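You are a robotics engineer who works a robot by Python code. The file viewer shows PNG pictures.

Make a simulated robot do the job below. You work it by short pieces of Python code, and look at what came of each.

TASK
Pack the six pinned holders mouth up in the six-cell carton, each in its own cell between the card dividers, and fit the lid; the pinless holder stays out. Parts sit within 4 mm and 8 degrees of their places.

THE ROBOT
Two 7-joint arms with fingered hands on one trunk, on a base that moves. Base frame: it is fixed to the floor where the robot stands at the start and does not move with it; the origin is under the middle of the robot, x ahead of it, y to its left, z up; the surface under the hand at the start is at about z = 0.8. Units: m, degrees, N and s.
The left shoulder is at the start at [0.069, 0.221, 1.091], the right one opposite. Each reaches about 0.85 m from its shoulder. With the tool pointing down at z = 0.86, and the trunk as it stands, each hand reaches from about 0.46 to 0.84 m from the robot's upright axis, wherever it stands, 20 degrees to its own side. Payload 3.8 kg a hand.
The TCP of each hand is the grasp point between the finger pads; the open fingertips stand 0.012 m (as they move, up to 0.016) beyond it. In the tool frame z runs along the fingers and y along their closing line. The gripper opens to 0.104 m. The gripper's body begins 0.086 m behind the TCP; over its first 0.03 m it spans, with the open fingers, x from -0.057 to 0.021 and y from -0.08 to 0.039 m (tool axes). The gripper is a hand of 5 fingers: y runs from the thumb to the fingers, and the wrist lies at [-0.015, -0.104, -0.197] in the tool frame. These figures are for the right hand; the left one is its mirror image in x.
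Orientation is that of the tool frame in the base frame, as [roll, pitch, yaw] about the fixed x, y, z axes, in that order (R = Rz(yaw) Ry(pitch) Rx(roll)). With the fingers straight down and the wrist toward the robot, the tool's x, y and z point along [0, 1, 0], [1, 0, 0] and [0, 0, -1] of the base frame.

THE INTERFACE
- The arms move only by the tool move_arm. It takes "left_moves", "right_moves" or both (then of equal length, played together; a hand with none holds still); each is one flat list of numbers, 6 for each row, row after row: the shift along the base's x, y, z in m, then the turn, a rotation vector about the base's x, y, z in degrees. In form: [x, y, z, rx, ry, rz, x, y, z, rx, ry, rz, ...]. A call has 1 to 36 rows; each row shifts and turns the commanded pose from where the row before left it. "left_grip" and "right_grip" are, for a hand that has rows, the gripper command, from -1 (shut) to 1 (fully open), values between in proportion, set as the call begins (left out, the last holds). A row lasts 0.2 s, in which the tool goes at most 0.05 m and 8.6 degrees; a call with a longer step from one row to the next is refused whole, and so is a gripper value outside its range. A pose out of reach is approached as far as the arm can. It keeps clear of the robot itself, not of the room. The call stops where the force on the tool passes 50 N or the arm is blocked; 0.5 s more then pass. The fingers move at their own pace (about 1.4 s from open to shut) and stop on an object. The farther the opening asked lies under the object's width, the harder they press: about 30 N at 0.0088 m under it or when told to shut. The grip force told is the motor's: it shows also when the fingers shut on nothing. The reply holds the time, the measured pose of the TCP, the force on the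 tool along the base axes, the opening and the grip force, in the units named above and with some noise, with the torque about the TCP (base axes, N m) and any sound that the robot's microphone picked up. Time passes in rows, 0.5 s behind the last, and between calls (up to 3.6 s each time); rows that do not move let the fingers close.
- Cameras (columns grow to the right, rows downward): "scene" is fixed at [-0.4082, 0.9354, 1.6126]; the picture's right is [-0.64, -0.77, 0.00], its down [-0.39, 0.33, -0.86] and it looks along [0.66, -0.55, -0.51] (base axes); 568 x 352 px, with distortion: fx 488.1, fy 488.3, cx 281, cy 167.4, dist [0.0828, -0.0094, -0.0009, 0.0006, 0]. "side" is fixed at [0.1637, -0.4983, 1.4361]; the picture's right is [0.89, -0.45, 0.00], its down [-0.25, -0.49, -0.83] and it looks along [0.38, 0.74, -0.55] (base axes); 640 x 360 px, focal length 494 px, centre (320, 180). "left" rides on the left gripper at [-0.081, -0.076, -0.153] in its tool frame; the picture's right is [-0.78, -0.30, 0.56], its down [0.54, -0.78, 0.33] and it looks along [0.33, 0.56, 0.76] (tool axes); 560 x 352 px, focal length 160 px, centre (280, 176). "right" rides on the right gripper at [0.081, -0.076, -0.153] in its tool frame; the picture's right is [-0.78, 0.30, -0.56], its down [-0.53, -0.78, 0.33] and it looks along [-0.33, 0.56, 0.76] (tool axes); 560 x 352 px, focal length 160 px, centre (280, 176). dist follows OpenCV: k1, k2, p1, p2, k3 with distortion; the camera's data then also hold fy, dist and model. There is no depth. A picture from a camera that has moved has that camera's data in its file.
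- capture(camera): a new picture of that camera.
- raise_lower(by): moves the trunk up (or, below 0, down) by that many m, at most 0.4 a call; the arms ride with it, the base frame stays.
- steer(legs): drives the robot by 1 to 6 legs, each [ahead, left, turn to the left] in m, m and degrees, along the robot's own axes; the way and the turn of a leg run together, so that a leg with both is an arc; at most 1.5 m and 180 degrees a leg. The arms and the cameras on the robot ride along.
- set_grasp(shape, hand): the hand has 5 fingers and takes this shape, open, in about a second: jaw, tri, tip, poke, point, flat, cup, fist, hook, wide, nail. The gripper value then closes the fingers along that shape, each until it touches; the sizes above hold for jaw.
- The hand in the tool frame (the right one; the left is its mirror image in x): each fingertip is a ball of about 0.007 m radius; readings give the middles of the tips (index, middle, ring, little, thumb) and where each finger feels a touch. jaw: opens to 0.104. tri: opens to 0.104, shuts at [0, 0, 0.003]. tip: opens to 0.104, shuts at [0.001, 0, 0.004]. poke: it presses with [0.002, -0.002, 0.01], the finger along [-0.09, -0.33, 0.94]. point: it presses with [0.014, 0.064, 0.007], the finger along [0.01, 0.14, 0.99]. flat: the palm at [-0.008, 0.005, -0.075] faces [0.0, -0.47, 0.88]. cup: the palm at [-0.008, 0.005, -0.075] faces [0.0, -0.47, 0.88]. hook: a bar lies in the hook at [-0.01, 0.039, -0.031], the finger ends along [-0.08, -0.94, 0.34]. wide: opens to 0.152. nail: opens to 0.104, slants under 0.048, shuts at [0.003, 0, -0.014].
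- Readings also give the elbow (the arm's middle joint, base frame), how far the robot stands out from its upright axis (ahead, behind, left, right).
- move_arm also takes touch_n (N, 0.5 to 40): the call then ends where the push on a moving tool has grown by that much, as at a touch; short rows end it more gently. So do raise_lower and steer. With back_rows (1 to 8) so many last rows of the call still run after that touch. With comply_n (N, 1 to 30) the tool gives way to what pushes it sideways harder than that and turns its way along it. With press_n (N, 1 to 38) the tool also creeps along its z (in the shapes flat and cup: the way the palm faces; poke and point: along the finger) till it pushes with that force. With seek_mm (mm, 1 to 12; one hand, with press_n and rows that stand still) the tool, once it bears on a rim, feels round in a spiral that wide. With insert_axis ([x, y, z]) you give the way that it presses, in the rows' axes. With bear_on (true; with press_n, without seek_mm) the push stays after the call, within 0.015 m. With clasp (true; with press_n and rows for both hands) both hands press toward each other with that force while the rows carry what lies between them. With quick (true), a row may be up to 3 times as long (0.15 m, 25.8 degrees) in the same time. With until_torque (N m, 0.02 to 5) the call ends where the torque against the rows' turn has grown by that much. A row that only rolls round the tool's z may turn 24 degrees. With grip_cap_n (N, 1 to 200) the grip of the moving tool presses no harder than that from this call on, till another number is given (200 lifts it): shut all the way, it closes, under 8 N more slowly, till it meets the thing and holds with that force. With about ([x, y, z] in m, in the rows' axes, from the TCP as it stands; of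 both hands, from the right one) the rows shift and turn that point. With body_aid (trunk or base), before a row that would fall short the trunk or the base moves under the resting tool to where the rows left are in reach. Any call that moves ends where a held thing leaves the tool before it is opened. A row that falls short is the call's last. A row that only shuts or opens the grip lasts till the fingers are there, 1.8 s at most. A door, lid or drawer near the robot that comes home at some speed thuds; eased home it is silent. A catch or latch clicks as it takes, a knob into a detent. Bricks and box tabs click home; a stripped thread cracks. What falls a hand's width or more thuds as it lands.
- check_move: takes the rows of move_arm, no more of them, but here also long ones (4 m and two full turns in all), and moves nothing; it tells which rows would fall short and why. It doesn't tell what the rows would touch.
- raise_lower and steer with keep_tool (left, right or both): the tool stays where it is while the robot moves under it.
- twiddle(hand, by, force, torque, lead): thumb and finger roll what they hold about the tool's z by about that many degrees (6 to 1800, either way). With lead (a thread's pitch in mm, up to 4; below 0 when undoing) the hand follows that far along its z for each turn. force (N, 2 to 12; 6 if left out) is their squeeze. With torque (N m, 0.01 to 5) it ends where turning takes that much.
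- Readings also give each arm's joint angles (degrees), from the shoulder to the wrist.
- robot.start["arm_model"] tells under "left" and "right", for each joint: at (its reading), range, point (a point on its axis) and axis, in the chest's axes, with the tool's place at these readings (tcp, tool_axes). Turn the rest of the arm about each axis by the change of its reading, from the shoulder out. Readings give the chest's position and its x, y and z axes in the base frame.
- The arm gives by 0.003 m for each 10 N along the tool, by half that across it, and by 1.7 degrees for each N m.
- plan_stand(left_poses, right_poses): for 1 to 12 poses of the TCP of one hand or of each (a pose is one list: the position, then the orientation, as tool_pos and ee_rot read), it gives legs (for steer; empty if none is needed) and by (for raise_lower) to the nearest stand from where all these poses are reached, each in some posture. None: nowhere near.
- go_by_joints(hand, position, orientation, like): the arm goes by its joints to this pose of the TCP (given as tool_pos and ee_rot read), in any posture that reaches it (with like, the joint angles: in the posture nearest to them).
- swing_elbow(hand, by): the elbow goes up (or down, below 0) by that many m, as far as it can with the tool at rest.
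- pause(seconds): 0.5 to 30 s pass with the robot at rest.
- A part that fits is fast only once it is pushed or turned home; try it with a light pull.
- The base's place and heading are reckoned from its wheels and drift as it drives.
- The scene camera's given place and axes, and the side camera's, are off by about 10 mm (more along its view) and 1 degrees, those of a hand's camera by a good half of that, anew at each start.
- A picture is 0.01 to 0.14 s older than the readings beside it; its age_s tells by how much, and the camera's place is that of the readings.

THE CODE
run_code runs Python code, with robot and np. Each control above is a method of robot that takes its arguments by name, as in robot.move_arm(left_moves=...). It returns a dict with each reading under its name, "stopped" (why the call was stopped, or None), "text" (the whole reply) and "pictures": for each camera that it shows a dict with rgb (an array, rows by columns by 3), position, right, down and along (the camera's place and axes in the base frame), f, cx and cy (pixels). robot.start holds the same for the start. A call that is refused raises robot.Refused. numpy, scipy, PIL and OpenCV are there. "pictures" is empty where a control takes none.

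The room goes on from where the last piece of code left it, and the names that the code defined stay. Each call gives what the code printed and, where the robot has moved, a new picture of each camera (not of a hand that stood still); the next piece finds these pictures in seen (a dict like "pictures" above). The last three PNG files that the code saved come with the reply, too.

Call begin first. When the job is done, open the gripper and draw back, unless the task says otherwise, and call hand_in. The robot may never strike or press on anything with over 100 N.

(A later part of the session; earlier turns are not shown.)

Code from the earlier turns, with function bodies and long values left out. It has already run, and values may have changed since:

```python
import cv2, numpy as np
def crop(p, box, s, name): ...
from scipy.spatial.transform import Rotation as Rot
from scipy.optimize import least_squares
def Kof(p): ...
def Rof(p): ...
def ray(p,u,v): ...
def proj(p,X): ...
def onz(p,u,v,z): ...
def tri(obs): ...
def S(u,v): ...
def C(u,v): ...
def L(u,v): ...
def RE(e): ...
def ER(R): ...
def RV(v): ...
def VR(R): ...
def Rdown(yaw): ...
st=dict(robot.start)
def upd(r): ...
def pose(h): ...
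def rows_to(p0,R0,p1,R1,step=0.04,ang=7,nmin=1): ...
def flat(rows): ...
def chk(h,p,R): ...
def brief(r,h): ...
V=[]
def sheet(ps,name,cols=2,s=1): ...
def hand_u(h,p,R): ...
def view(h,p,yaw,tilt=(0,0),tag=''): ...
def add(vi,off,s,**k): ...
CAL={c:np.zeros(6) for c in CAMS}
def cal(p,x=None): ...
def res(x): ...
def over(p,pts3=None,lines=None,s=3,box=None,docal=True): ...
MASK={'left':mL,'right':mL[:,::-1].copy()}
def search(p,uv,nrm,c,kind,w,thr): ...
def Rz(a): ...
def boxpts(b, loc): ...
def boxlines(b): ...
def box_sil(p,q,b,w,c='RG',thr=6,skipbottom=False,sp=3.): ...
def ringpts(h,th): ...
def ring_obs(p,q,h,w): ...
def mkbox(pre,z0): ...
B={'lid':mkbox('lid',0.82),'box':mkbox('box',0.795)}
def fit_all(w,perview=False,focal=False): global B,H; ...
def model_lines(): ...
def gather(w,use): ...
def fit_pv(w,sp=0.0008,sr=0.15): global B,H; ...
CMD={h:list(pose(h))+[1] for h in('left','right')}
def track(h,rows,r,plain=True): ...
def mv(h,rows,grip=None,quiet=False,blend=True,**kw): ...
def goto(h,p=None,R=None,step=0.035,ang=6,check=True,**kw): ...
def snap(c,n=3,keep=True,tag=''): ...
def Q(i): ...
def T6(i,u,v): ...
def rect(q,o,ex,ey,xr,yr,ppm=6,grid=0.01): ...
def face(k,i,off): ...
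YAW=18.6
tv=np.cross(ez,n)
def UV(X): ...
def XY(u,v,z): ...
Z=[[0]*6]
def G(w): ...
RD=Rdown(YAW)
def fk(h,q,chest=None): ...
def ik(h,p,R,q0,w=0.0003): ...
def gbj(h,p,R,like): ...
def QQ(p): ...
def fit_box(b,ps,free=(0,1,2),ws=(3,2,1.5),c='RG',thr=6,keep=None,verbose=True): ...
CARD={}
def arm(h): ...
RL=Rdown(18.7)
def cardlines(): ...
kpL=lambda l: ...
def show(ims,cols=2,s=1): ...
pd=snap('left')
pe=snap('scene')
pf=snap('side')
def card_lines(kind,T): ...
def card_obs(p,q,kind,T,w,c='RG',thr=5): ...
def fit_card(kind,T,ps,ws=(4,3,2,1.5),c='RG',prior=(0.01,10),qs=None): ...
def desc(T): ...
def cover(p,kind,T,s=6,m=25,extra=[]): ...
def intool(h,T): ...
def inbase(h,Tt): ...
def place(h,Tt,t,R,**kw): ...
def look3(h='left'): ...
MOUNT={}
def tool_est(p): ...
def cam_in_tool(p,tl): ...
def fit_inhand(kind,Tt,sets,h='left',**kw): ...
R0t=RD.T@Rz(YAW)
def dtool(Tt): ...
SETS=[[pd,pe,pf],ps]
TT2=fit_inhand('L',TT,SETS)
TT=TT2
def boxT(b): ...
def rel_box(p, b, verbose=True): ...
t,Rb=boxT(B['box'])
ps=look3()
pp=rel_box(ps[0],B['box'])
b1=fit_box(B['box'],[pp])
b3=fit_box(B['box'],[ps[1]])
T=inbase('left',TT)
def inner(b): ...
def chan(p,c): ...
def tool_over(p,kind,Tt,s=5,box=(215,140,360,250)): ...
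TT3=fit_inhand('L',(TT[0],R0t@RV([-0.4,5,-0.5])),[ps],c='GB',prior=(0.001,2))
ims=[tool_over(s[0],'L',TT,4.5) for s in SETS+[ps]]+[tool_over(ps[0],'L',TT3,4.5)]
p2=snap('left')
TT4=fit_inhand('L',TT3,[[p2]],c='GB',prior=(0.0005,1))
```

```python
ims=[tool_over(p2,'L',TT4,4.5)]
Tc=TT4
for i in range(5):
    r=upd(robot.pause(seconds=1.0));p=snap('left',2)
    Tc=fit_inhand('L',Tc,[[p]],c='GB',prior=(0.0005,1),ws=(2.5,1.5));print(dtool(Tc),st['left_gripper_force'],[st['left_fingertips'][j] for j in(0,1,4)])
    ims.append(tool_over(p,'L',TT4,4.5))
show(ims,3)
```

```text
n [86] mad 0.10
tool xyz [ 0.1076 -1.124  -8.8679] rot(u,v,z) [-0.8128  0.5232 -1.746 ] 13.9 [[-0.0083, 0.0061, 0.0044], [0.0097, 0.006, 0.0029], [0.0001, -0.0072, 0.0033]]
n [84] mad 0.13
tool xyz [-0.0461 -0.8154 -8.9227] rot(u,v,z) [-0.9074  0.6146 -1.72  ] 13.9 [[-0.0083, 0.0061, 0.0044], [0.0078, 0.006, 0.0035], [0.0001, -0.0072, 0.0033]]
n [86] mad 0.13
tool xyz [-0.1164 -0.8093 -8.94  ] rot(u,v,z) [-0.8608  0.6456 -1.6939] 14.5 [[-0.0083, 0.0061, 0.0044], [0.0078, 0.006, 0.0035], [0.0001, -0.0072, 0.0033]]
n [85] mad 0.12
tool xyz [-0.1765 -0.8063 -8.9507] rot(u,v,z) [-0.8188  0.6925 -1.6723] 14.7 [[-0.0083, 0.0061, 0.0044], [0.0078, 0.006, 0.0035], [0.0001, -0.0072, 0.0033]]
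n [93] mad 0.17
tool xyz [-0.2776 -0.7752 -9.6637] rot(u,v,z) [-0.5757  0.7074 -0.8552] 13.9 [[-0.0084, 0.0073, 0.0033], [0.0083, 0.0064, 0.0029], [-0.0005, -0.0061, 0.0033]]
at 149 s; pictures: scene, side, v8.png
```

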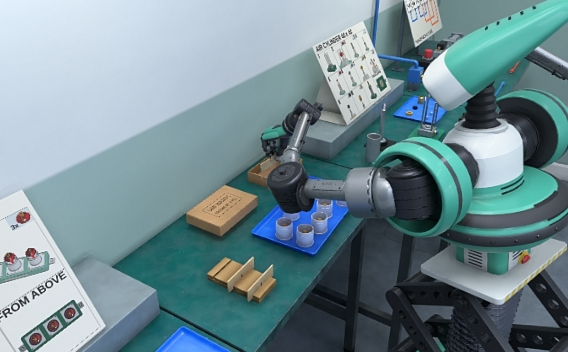

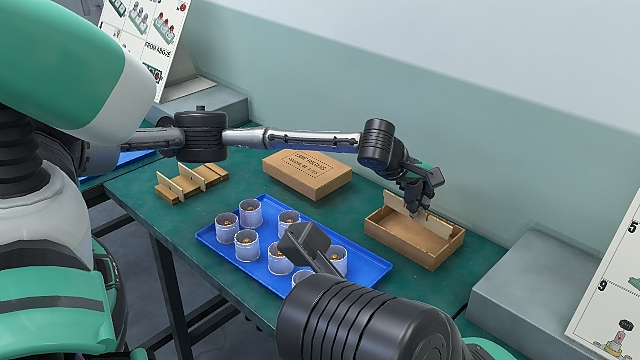

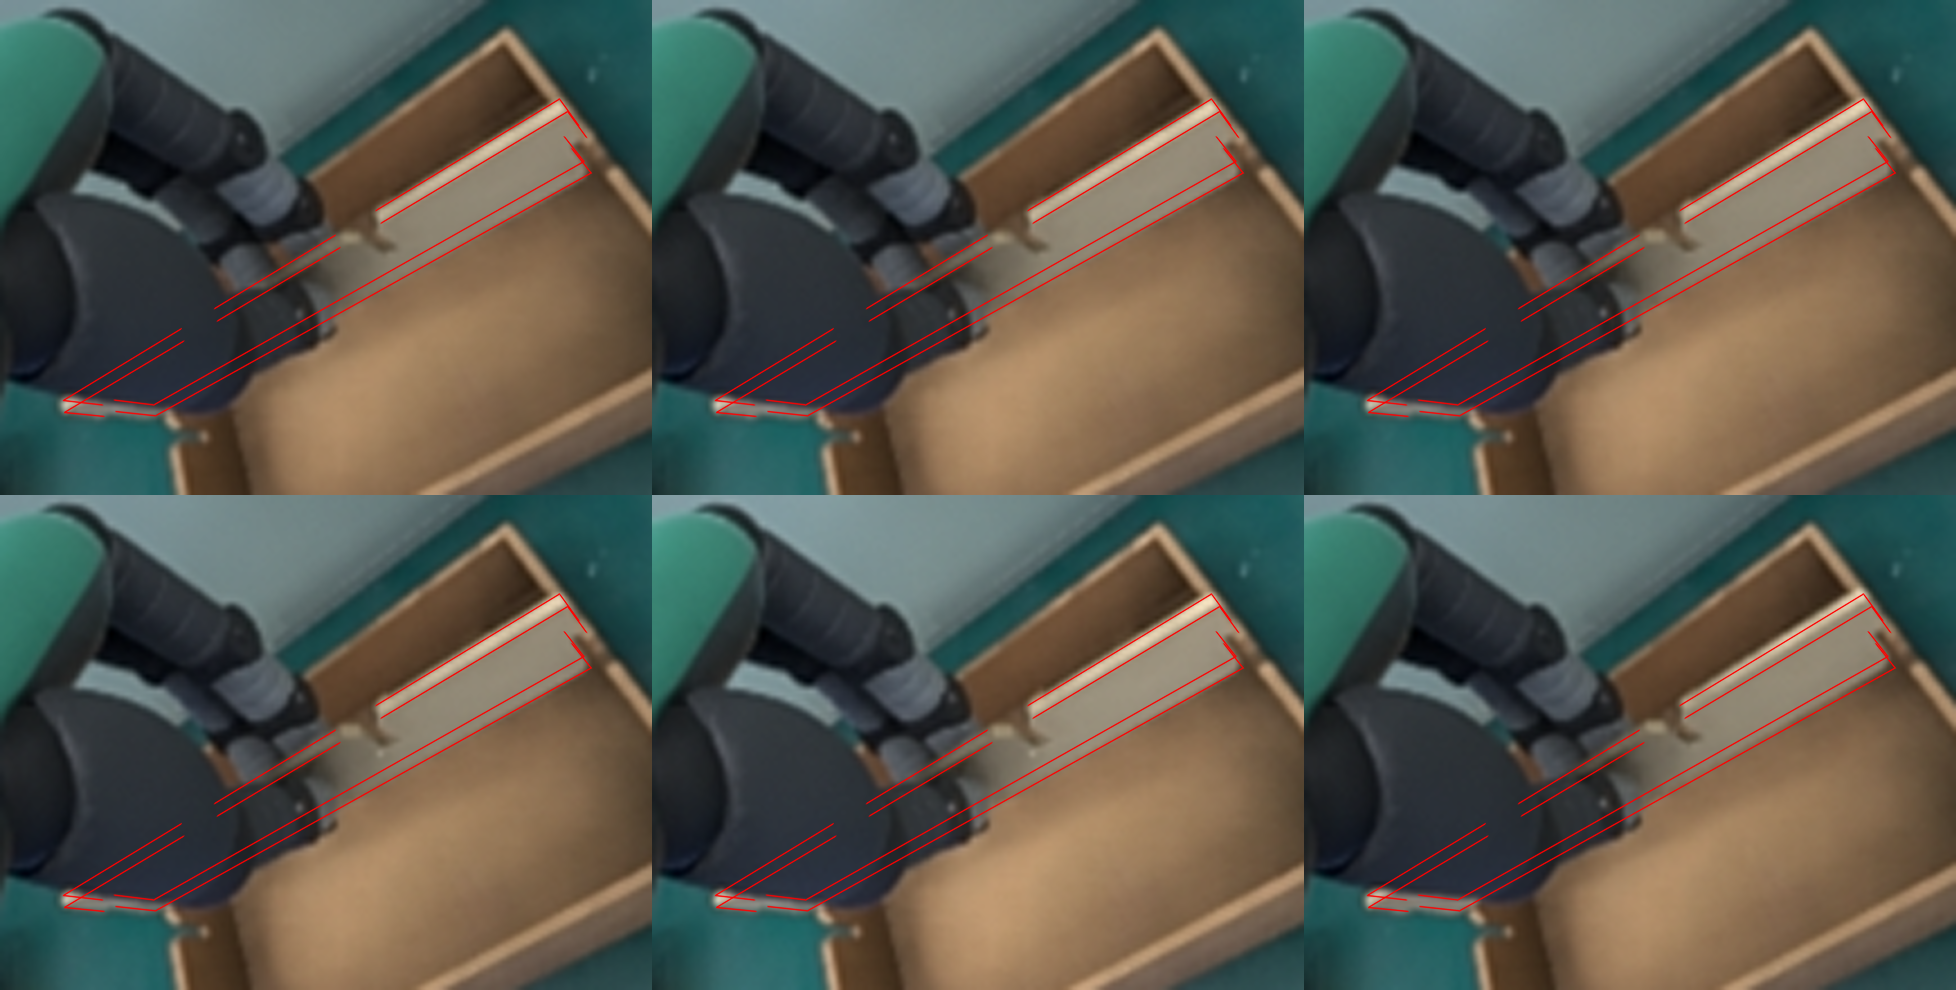

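```python
def fit_boxz(b,p):
    b=np.array(b,float);q=QQ(p);x=np.zeros(4)
    mk=lambda x:b+np.r_[x[:3],0,0,x[3],x[3]]
    for w in(3,2,1.5):
        l,f,nr=box_sil(p,q,mk(x),w)
        s=least_squares(lambda x:np.r_[((proj(q,boxpts(mk(x),l))-f)*nr).sum(1),x[3]/0.002],x,loss='cauchy',f_scale=0.4,x_scale=[.001,.001,.3,.001]);x=s.x
    return mk(x)
def meas(kind,Tt,b,side=True):
    p=snap('left',2);s=[p]+([snap('side',2)] if side else [])
    Tt=fit_inhand(kind,Tt,[s],c='GB',prior=(0.0006,1),ws=(3,2,1.5))
    b2=fit_boxz(b,rel_box(p,b));T=inbase('left',Tt);t,Rb=boxT(b2)
    print(dtool(Tt));print(' carton',UV(t)*1000,'%.2f'%b2[2],' card in carton',Rb.T@(T[0]-t)*1000,VR(Rb.T@T[1]))
    return Tt,b2,s
TT,b2,s=meas('L',Tc,B['box'])
t,Rb=boxT(b2);t=(t*2+boxT(B['box'])[0])/3;t[2]=0.8374
place('left',TT,t+[0,0,0.036],Rb,step=0.003,quiet=True)
TT,b2,s=meas('L',TT,B['box'])
T=inbase('left',TT)
show([over(rel_box(s[0],0),lines=card_lines('L',T)+boxlines(b2),s=6,box=(215,110,380,275)),over(s[0],s=6,box=(215,110,380,275)),over(s[1],lines=card_lines('L',T)+boxlines(B['box']),s=7,box=(350,160,480,280)),over(s[1],s=7,box=(350,160,480,280))],2)
```

```text
n [94, 92] mad 0.21
tool xyz [-0.5366 -0.1934 -8.7308] rot(u,v,z) [ 0.6562  1.0835 -0.2573]
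 carton [ 665.4105 -137.585   836.6401] 19.21  card in carton [-0.9965  1.0753 39.2376] [ 1.1232 -3.9819 -2.3148]
n [96, 91] mad 0.15
tool xyz [-0.4482 -0.4544 -9.5501] rot(u,v,z) [ 0.6546  1.0779 -0.4493]
 carton [ 665.0789 -137.2346  836.4882] 19.44  card in carton [-0.0101  0.3061 37.7417] [-0.0176  0.016  -0.4428]
at 150 s; pictures: scene, left, side, v9.png
```

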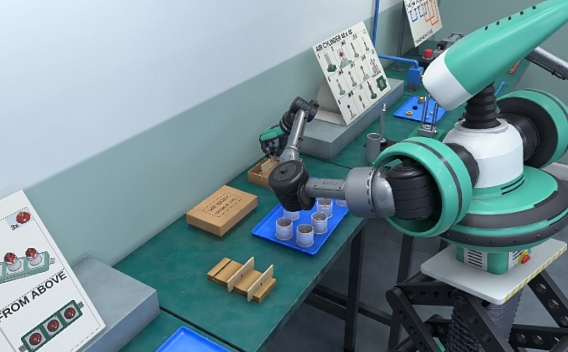

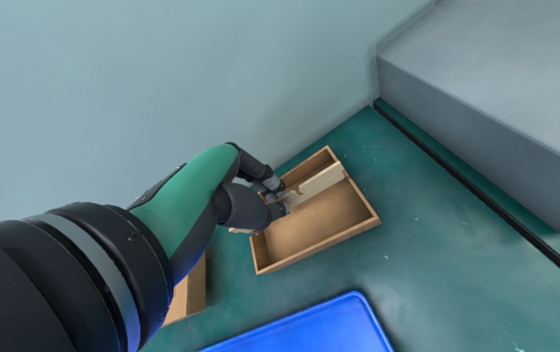

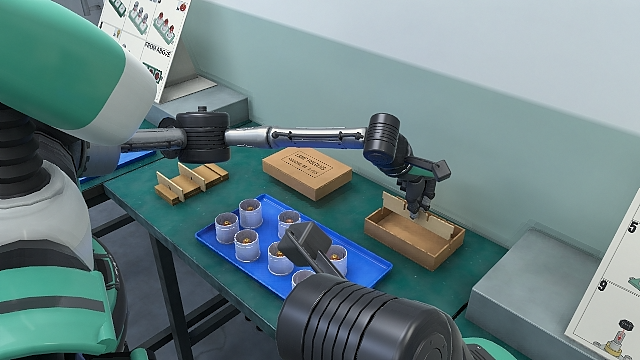

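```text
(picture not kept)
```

```python
def down(h,d,step=0.0015,**kw):
    k=int(np.ceil(abs(d)/step));return mv(h,[[0,0,-d/k,0,0,0]]*k,blend=False,**kw)
def look_card(kind,TT,b2,s,box=(215,110,380,275)):
    T=inbase('left',TT)
    show([over(rel_box(s[0],0),lines=card_lines(kind,T)+boxlines(b2),s=6,box=box),over(s[0],s=6,box=box),over(s[1],lines=card_lines(kind,T)+boxlines(B['box']),s=7,box=(350,160,480,280)),over(s[1],s=7,box=(350,160,480,280))],2)
mv('left',[[*(-tv*0.0002),0,0,0.3]],quiet=True,blend=False)
r=down('left',0.0195,touch_n=2)
TT,b2,s=meas('L',TT,B['box']);look_card('L',TT,b2,s)
```

```text
left t=153.5 pos=[0.6748, 0.0831, 0.8457] rot=[179.2, 0.8, 109.8] F=[0.1, 1.1, 0.5] T=[0.03, -0.01, 0.02] w=0.0 gf=13.7 | left_touch: [[-0.008, 0.0022, 0.0044], [0.0078, 0.0023, 0.003], -, -, [-0.0013, -0.0017, 0.0033]] | left joints allow a turn about the tool's z of: [110.0, -60.0]
n [95, 94] mad 0.12
tool xyz [-0.3793 -0.6226 -9.8014] rot(u,v,z) [ 0.6762  0.9135 -0.4102]
 carton [ 665.0084 -137.1887  836.3991] 19.31  card in carton [-0.1149  0.1266 18.5781] [ 0.0042 -0.1482  0.0335]
at 154 s; pictures: scene, left, side, v10.png
```

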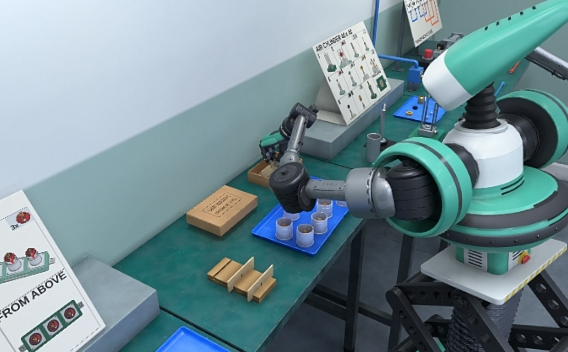

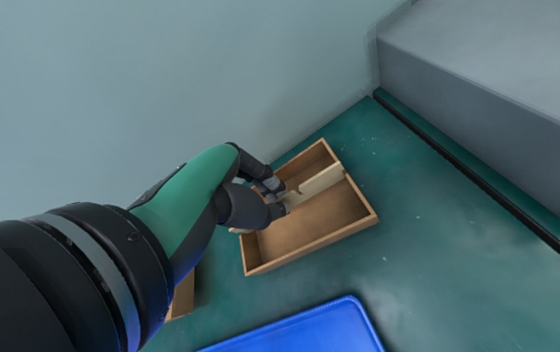

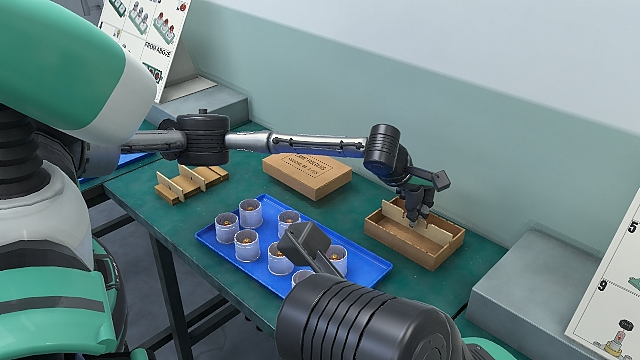

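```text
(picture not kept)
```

```python
r=down('left',0.021,touch_n=4)
r=upd(robot.pause(seconds=0.5));print(brief(r,'left'))
TT,b2,s=meas('L',TT,B['box']);look_card('L',TT,b2,s)
```

```text
left t=157.0 pos=[0.6735, 0.0835, 0.8276] rot=[179.2, 0.8, 109.8] F=[-0.4, -0.2, 1.6] T=[0.0, 0.0, -0.03] w=0.0 gf=13.6 STOP=stopped in row 14 (left hand): the force on the tool changed by as much as was asked; the commanded pose now lies on the row's line, as far along as the tool got | left_touch: [[-0.0081, 0.0026, 0.0043], [0.0089, 0.0013, 0.0027], -, -, [-0.0003, -0.0012, 0.0032]] | left joints allow a turn about the tool's z of: [110.0, -60.0] | stopped in row 14 (left hand): the force on the tool changed by as much as was asked; the commanded pose now lies on the row's line, as far along as the tool got
left t=157.5 pos=[0.6735, 0.0835, 0.8275] rot=[179.2, 0.8, 109.8] F=[0.4, -1.0, 1.9] T=[-0.03, 0.01, -0.04] w=0.0 gf=13.6 meanF=[-0.24, 0.33, 1.12] | left_touch: [[-0.0077, 0.0022, 0.004], [0.0081, 0.0019, 0.0027], -, -, [-0.0001, -0.001, 0.0032]]
n [74, 76] mad 0.29
tool xyz [ -0.4245  -1.6047 -11.4944] rot(u,v,z) [ 0.5059 -0.2442 -0.1272]
 carton [ 664.9777 -135.8137  836.1034] 19.79  card in carton [-1.7848 -0.131   2.9723] [-0.2931 -1.0451 -0.1014]
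at 158 s; pictures: scene, left, side, v11.png
```

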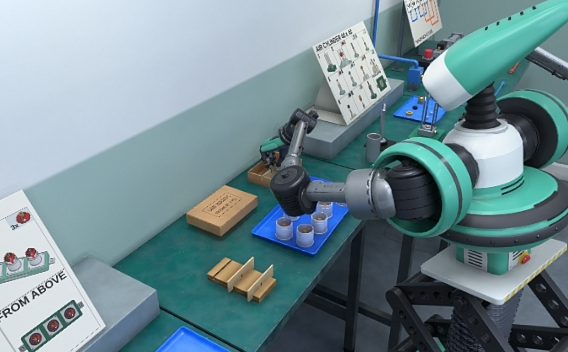

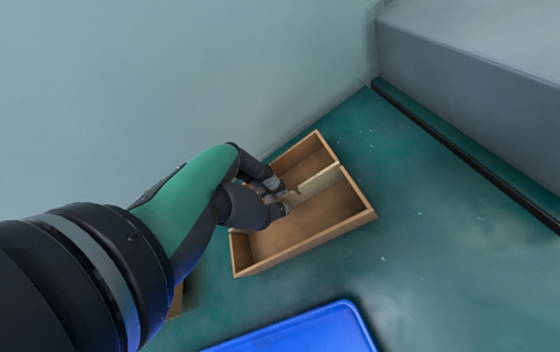

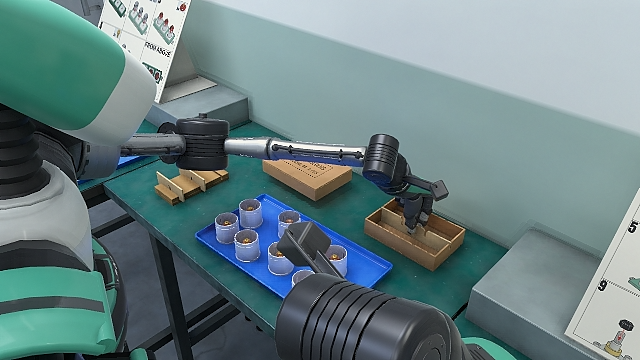

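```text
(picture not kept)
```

```python
r=mv('left',Z,grip=G(0.022))
r=goto('left',CMD['left'][0]+[0,0,0.06],step=0.012,quiet=True)
goto('left',XY(0.655,-0.02,0.90),RD,quiet=True)
ps=look3()
B['box']=fit_box(B['box'],ps[:2])
t,Rb=boxT(B['box'])
show([rect(QQ(p),t,-Rb[:,1],Rb[:,0],(-0.095,0.095),(-0.07,0.07),5) for p in ps[:2]],2)
def chkpath(h,poses):
    p0,R0,_=CMD[h];rows=[]
    for p,R in poses: rows.append(list(np.array(p)-p0)+list(VR(R@R0.T)));p0,R0=np.array(p),R
    return robot.check_move(**{h+'_moves':flat(rows)})['text'].split('\n')[0]
RS=Rdown(B['box'][2]-90)
for u in(0.4642,0.4088):
    print(chkpath('left',[(XY(0.55,0.25,0.91),RL),(XY(u,0.30,0.89),RL),(XY(u,0.30,0.833),RL)]))
print(chkpath('left',[(XY(0.62,-0.05,0.91),Rdown(-30)),(XY(0.64,-0.163,0.89),RS),(XY(0.64,-0.163,0.828),RS)]))
```

```text
left t=159.3 pos=[0.6749, 0.0825, 0.8264] rot=[179.2, 0.8, 109.8] F=[-0.6, -0.7, 0.3] T=[0.02, 0.03, 0.01] w=0.0217 gf=0.1 meanF=[-0.02, -0.07, 0.62] | left joints allow a turn about the tool's z of: [110.0, -60.0]
uv [ 665.5095 -136.1046] yaw 19.96 size [108.0194 161.3042] z [800.7799 837.384 ] n 205 mad 0.21
every row is in reach
left hand would fall short: row 2, 3 (row 2: joint 4 at its end (1 is at the shoulder); short by 0.062 m and 0.0 degrees; the last pose is in reach with the trunk moved by 0.05 m; with body_aid the robot looks for a place from which the rows are in reach)
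every row is in reach
at 163 s; pictures: scene, left, side, v12.png
```

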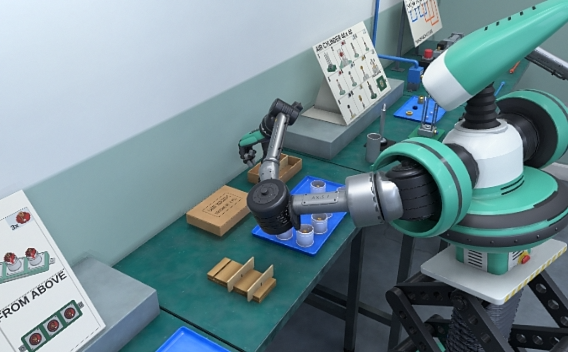

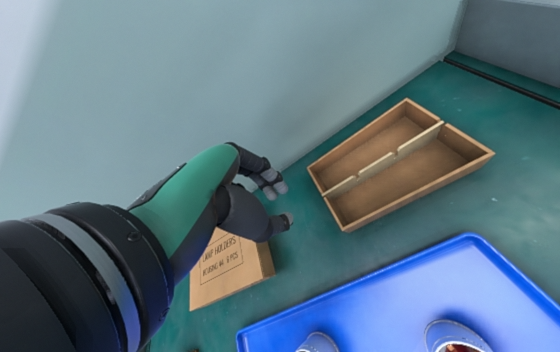

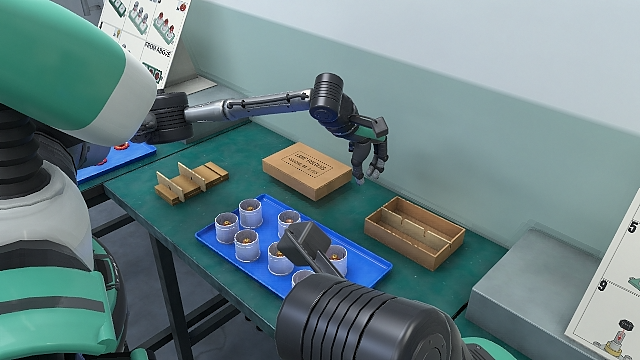

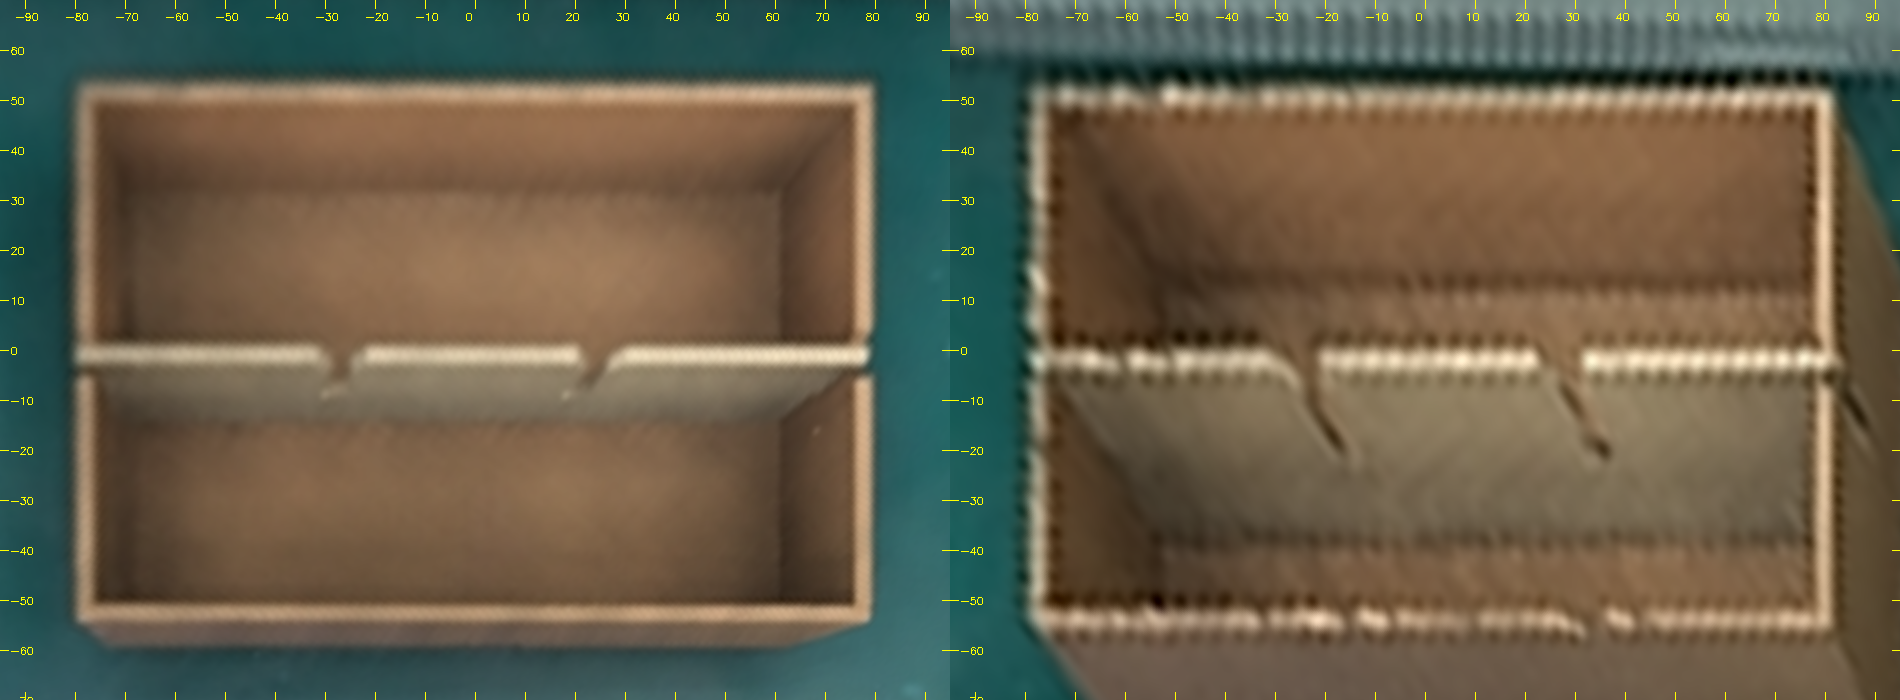

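```python
LC=CARD.pop('L')
mv('left',Z,grip=G(0.024),quiet=True)
for uvz in[(0.62,0.08,0.915),(0.58,0.17,0.915),(0.53,0.26,0.90),(0.4642,0.300,0.885),(0.4642,0.300,0.86)]:
    r=goto('left',XY(*uvz),RL,quiet=True);arm('left')
    if r is None: break
if r:
    p1=snap('left');p2=snap('scene')
    show([over(p1,lines=cardlines(),s=4,box=(220,130,420,330)),over(p2,lines=cardlines(),s=5,box=(170,170,310,320))],2)
```

```text
left q [73.0, 60.9, -52.8, 113.2, 48.3, -88.4, 60.9] elbow [0.2221, 0.4654, 1.0264]
    left q [64.8, 84.5, -47.9, 125.1, 58.4, -76.5, 59.9] elbow [0.1217, 0.51, 1.0749]
    left q [65.0, 112.2, -58.5, 133.3, 66.9, -53.9, 55.4] elbow [0.0096, 0.4992, 1.1546]
    left q [66.4, 130.9, -68.9, 142.4, 68.0, -40.0, 51.4] elbow [-0.0614, 0.4593, 1.198]
    left q [65.6, 128.2, -73.3, 142.0, 59.7, -38.7, 56.9] elbow [-0.0556, 0.4688, 1.1928]
at 169 s; pictures: scene, left, side, v13.png
```

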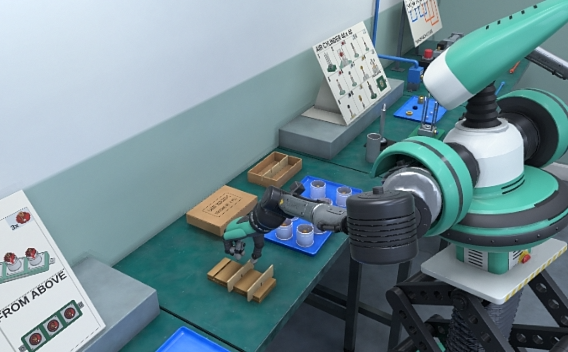

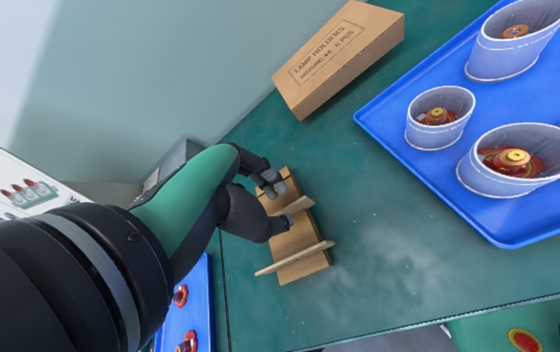

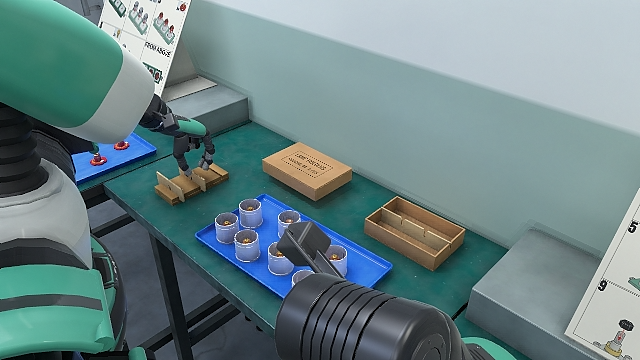

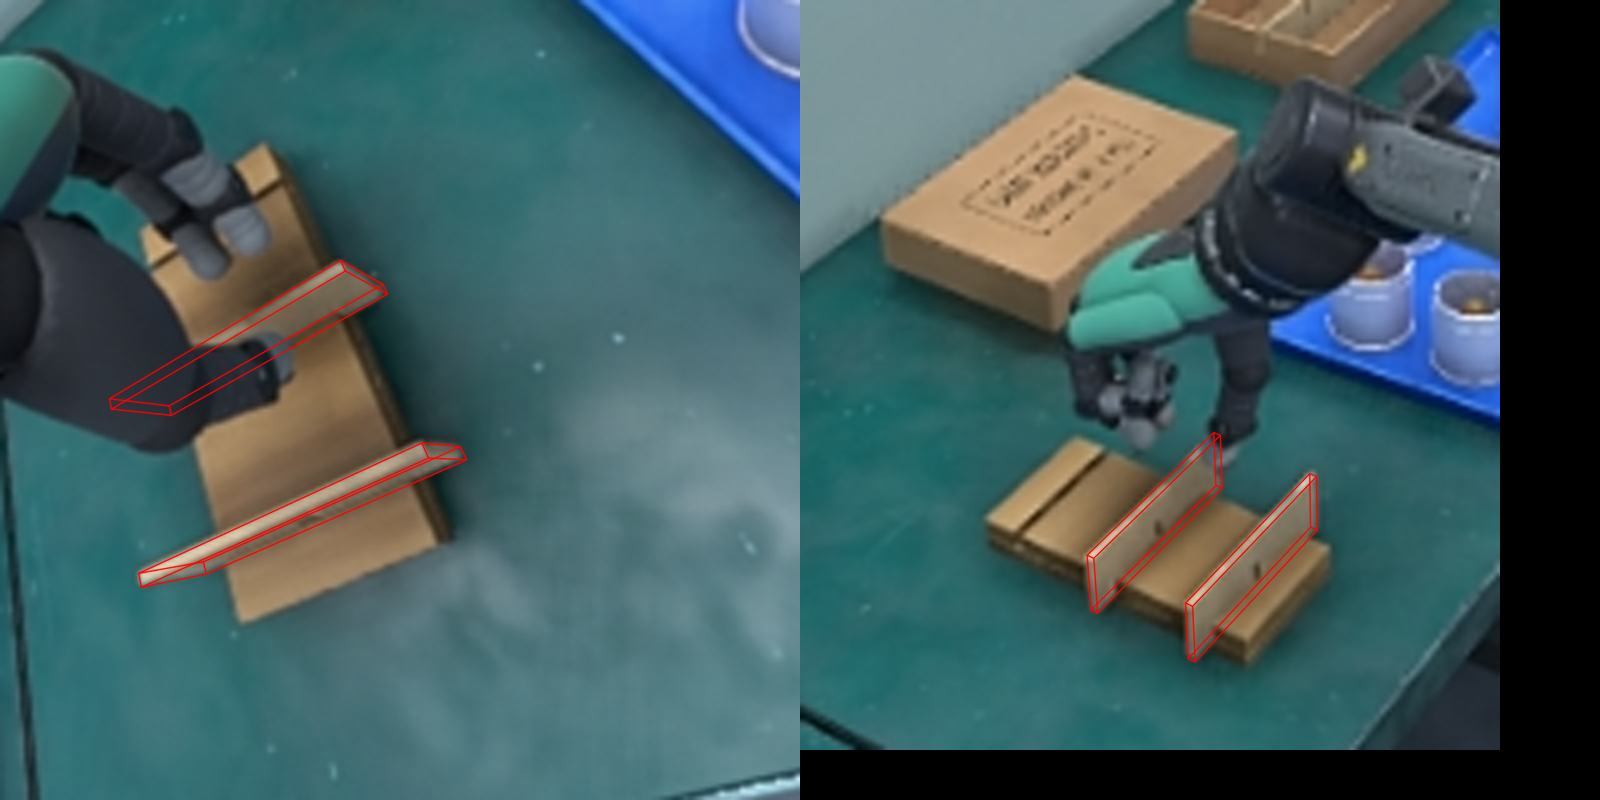

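```python
def pick_short(u,v):
    r=goto('left',XY(u,v-0.025,0.8335),RL,step=0.005,touch_n=3)
    if r is None or r['stopped']: return None
    mv('left',Z,grip=G(0.011),quiet=True)
    r=mv('left',Z,grip=-1,grip_cap_n=9)
    Tt=intool('left',(XY(u,v,0.8405),Rz(18.7)))
    r=goto('left',XY(u,v-0.025,0.848),RL,step=0.003,touch_n=5)
    if r is None or r['stopped']: return None
    r=goto('left',XY(u,v-0.025,0.885),RL,step=0.012)
    return Tt
TS0=pick_short(0.4642,0.325)
if TS0 is not None:
    goto('left',XY(0.52,0.33,0.89),RL,quiet=True)
    s1=[snap('left',2),snap('side',2),snap('scene',2)]
    TT=fit_inhand('S',TS0,[s1],prior=(0.002,6));print(dtool(TS0));print(dtool(TT))
    T=inbase('left',TT)
    show([tool_over(s1[0],'S',TT,6),cover(s1[1],'S',T,9,12),cover(s1[2],'S',T,9,12)],2)
```

```text
left t=170.4 pos=[0.3453, 0.4321, 0.8338] rot=[179.9, -0.1, 108.9] F=[-0.5, 0.8, 0.2] T=[0.0, -0.02, 0.02] w=0.0226 gf=0.0 | left joints allow a turn about the tool's z of: [20.0, -20.0]
left t=172.3 pos=[0.3453, 0.4322, 0.8341] rot=[179.8, -0.2, 108.9] F=[0.3, 0.2, 1.0] T=[0.0, 0.0, 0.0] w=0.0013 gf=9.1 meanF=[0.17, -0.05, 0.41] | left_touch: [[-0.0089, 0.0018, 0.0038], [0.0092, 0.0024, 0.0035], -, -, [0.001, -0.0012, 0.0014]] | left joints allow a turn about the tool's z of: [20.0, -20.0]
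left t=173.6 pos=[0.3438, 0.4317, 0.8485] rot=[179.8, -0.1, 108.9] F=[0.4, -0.6, -0.2] T=[-0.02, 0.03, 0.02] w=0.0008 gf=9.4 | left_touch: [[-0.0093, 0.0014, 0.0038], [0.009, 0.002, 0.0029], -, -, [0.0002, -0.0011, 0.0028]] | left joints allow a turn about the tool's z of: [10.0, -10.0]
left t=174.8 pos=[0.3445, 0.4317, 0.8856] rot=[179.8, -0.2, 108.9] F=[0.5, 0.2, -0.1] T=[0.01, 0.02, 0.0] w=0.0008 gf=9.3 | left_touch: [[-0.0094, 0.0025, 0.004], [0.0093, 0.0017, 0.0033], -, -, [0.0, -0.0012, 0.003]] | left joints allow a turn about the tool's z of: [10.0, 0.0]
n [18, 31, 39] mad 0.23
tool xyz [25.0774 -0.0546 -6.957 ] rot(u,v,z) [-0.0125  0.0125 -0.025 ]
tool xyz [26.3881  1.3694 -6.243 ] rot(u,v,z) [-1.0929  2.1599 -0.3852]
at 176 s; pictures: scene, left, side, v14.png
```

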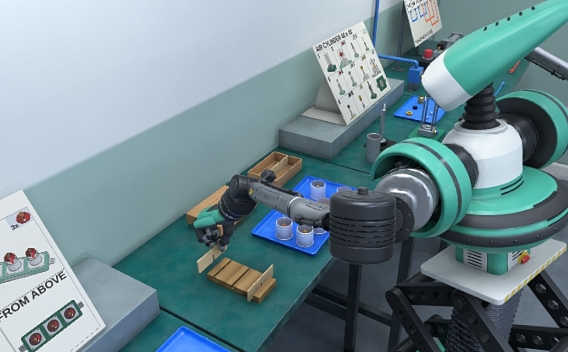

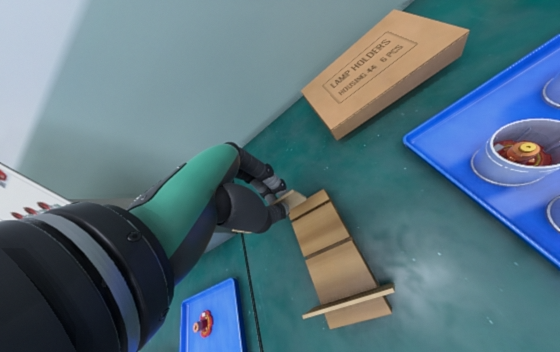

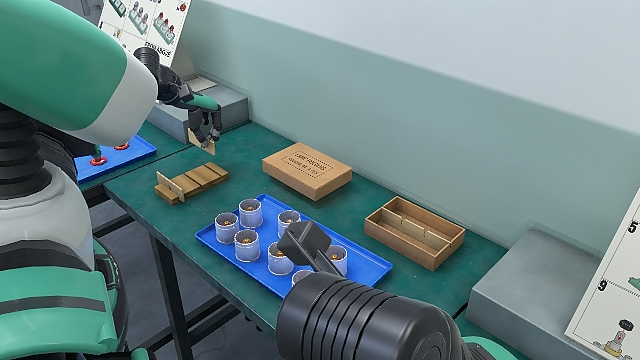

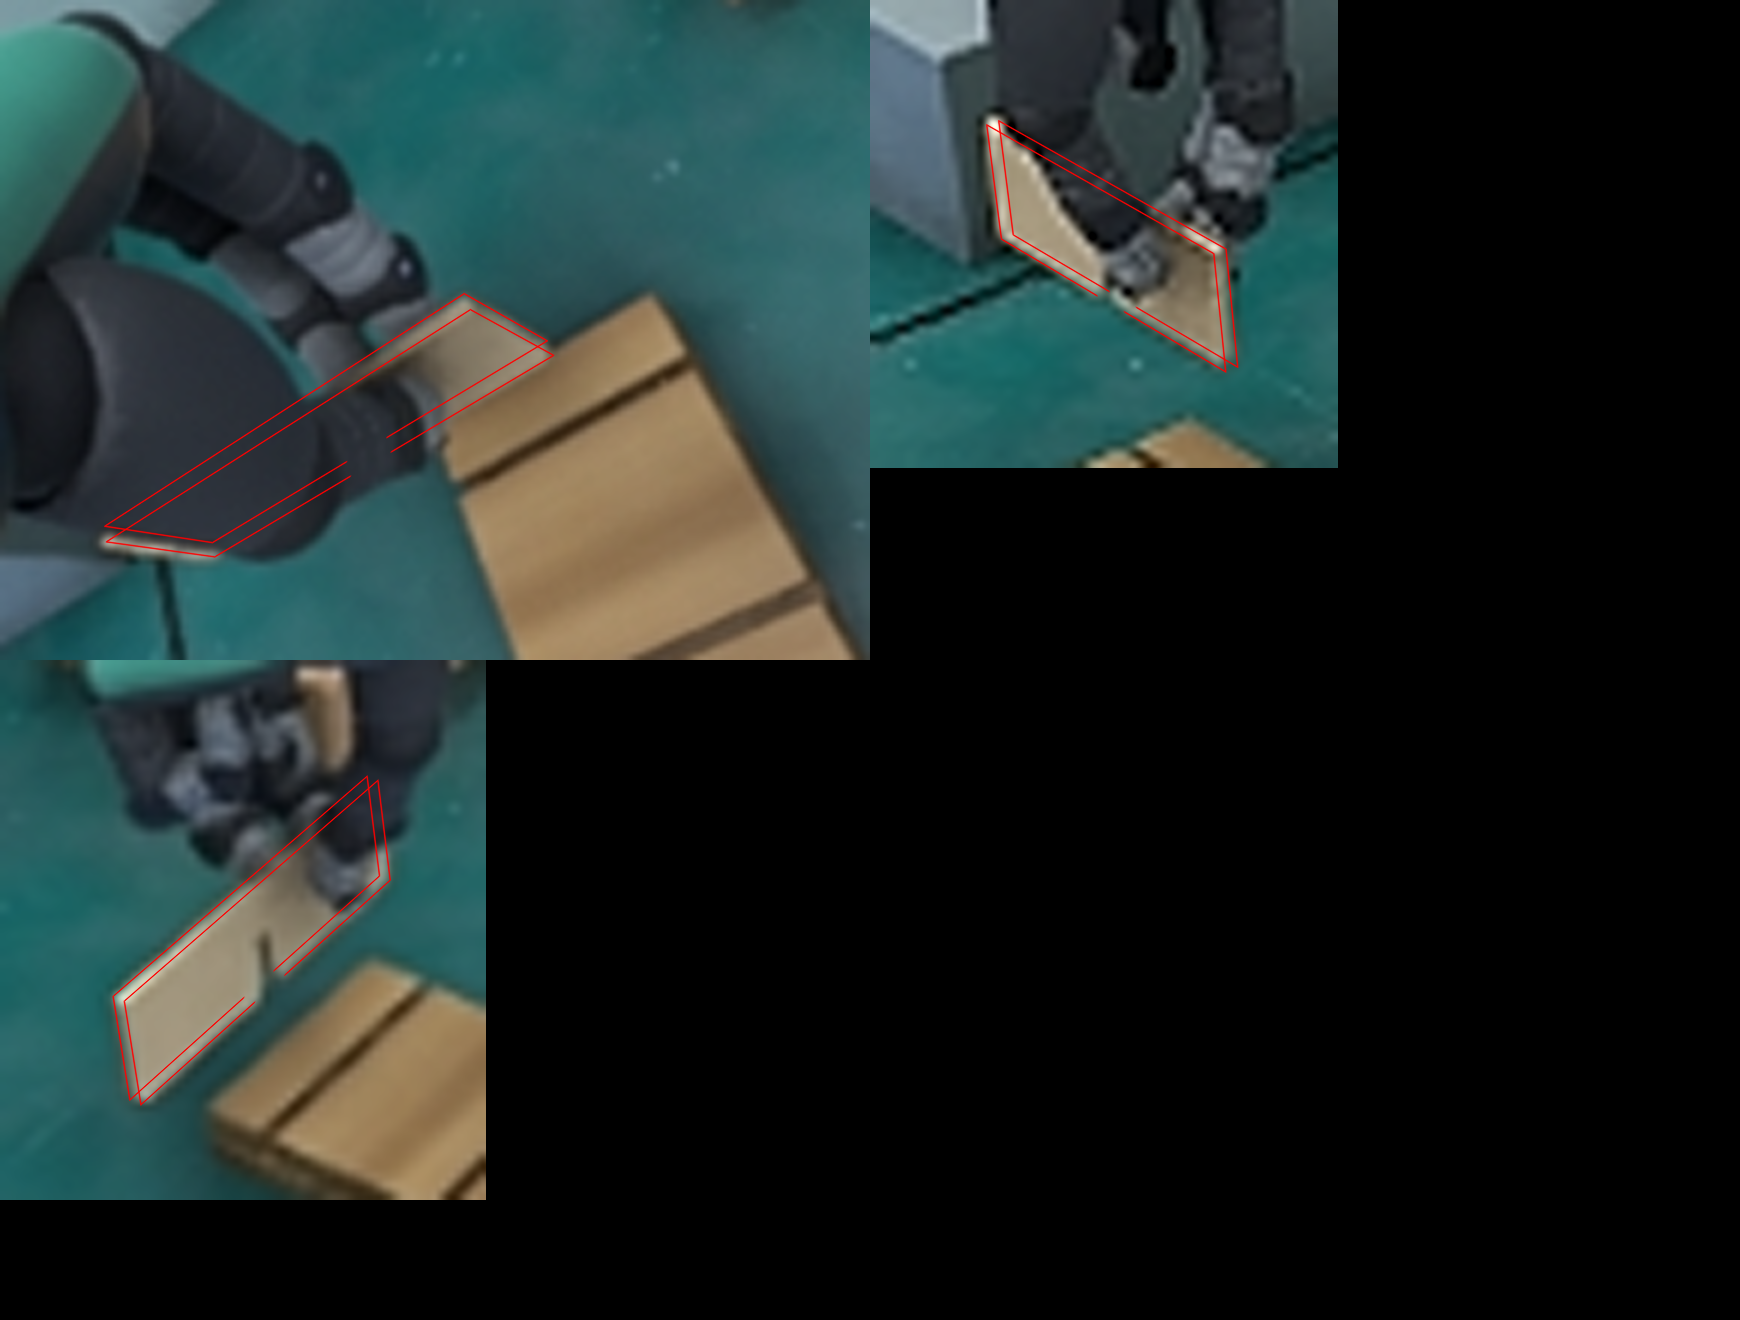

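```python
def carry_short(TT):
    yb=B['box'][2]
    for uvz,y in[((0.55,0.26,0.92),YAW),((0.58,0.16,0.925),0),((0.61,0.07,0.92),-35),((0.64,-0.01,0.895),yb-90)]:
        r=place('left',TT,XY(*uvz),Rz(y),quiet=True,step=0.025,ang=5);arm('left')
        if r is None or r['stopped']: return None
    return [snap('left',2),snap('side',2),snap('scene',2)]
s2=carry_short(TT)
if s2:
    print(dtool(fit_inhand('S',TT,[s2],prior=(0.002,4))))
    TT=fit_inhand('S',TT,[s1,s2],prior=(0.002,4));print(dtool(TT))
    T=inbase('left',TT)
    show([tool_over(s2[0],'S',TT,6),cover(s2[1],'S',T,9,12),cover(s2[2],'S',T,9,12)],2)
```

```text
left q [61.1, 105.5, -49.9, 132.3, 63.7, -60.7, 59.7] elbow [0.0418, 0.5091, 1.141]
    left q [61.3, 84.6, -43.8, 126.5, 63.3, -67.9, 44.4] elbow [0.1209, 0.5096, 1.0738]
    left q [66.1, 68.6, -46.5, 112.2, 78.8, -64.1, 3.4] elbow [0.184, 0.484, 1.0342]
    left q [72.0, 47.5, -48.5, 86.2, 93.2, -75.6, -41.1] elbow [0.2641, 0.4201, 1.0017]
n [16, 18, 1] mad 0.10
tool xyz [25.4009  0.334  -6.9332] rot(u,v,z) [-2.1166  3.6407 -1.6132]
n [17, 31, 37, 16, 18, 1] mad 0.27
tool xyz [25.4035  0.8841 -7.3222] rot(u,v,z) [-2.0064  4.3683 -1.5236]
at 183 s; pictures: scene, left, side, v15.png
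```

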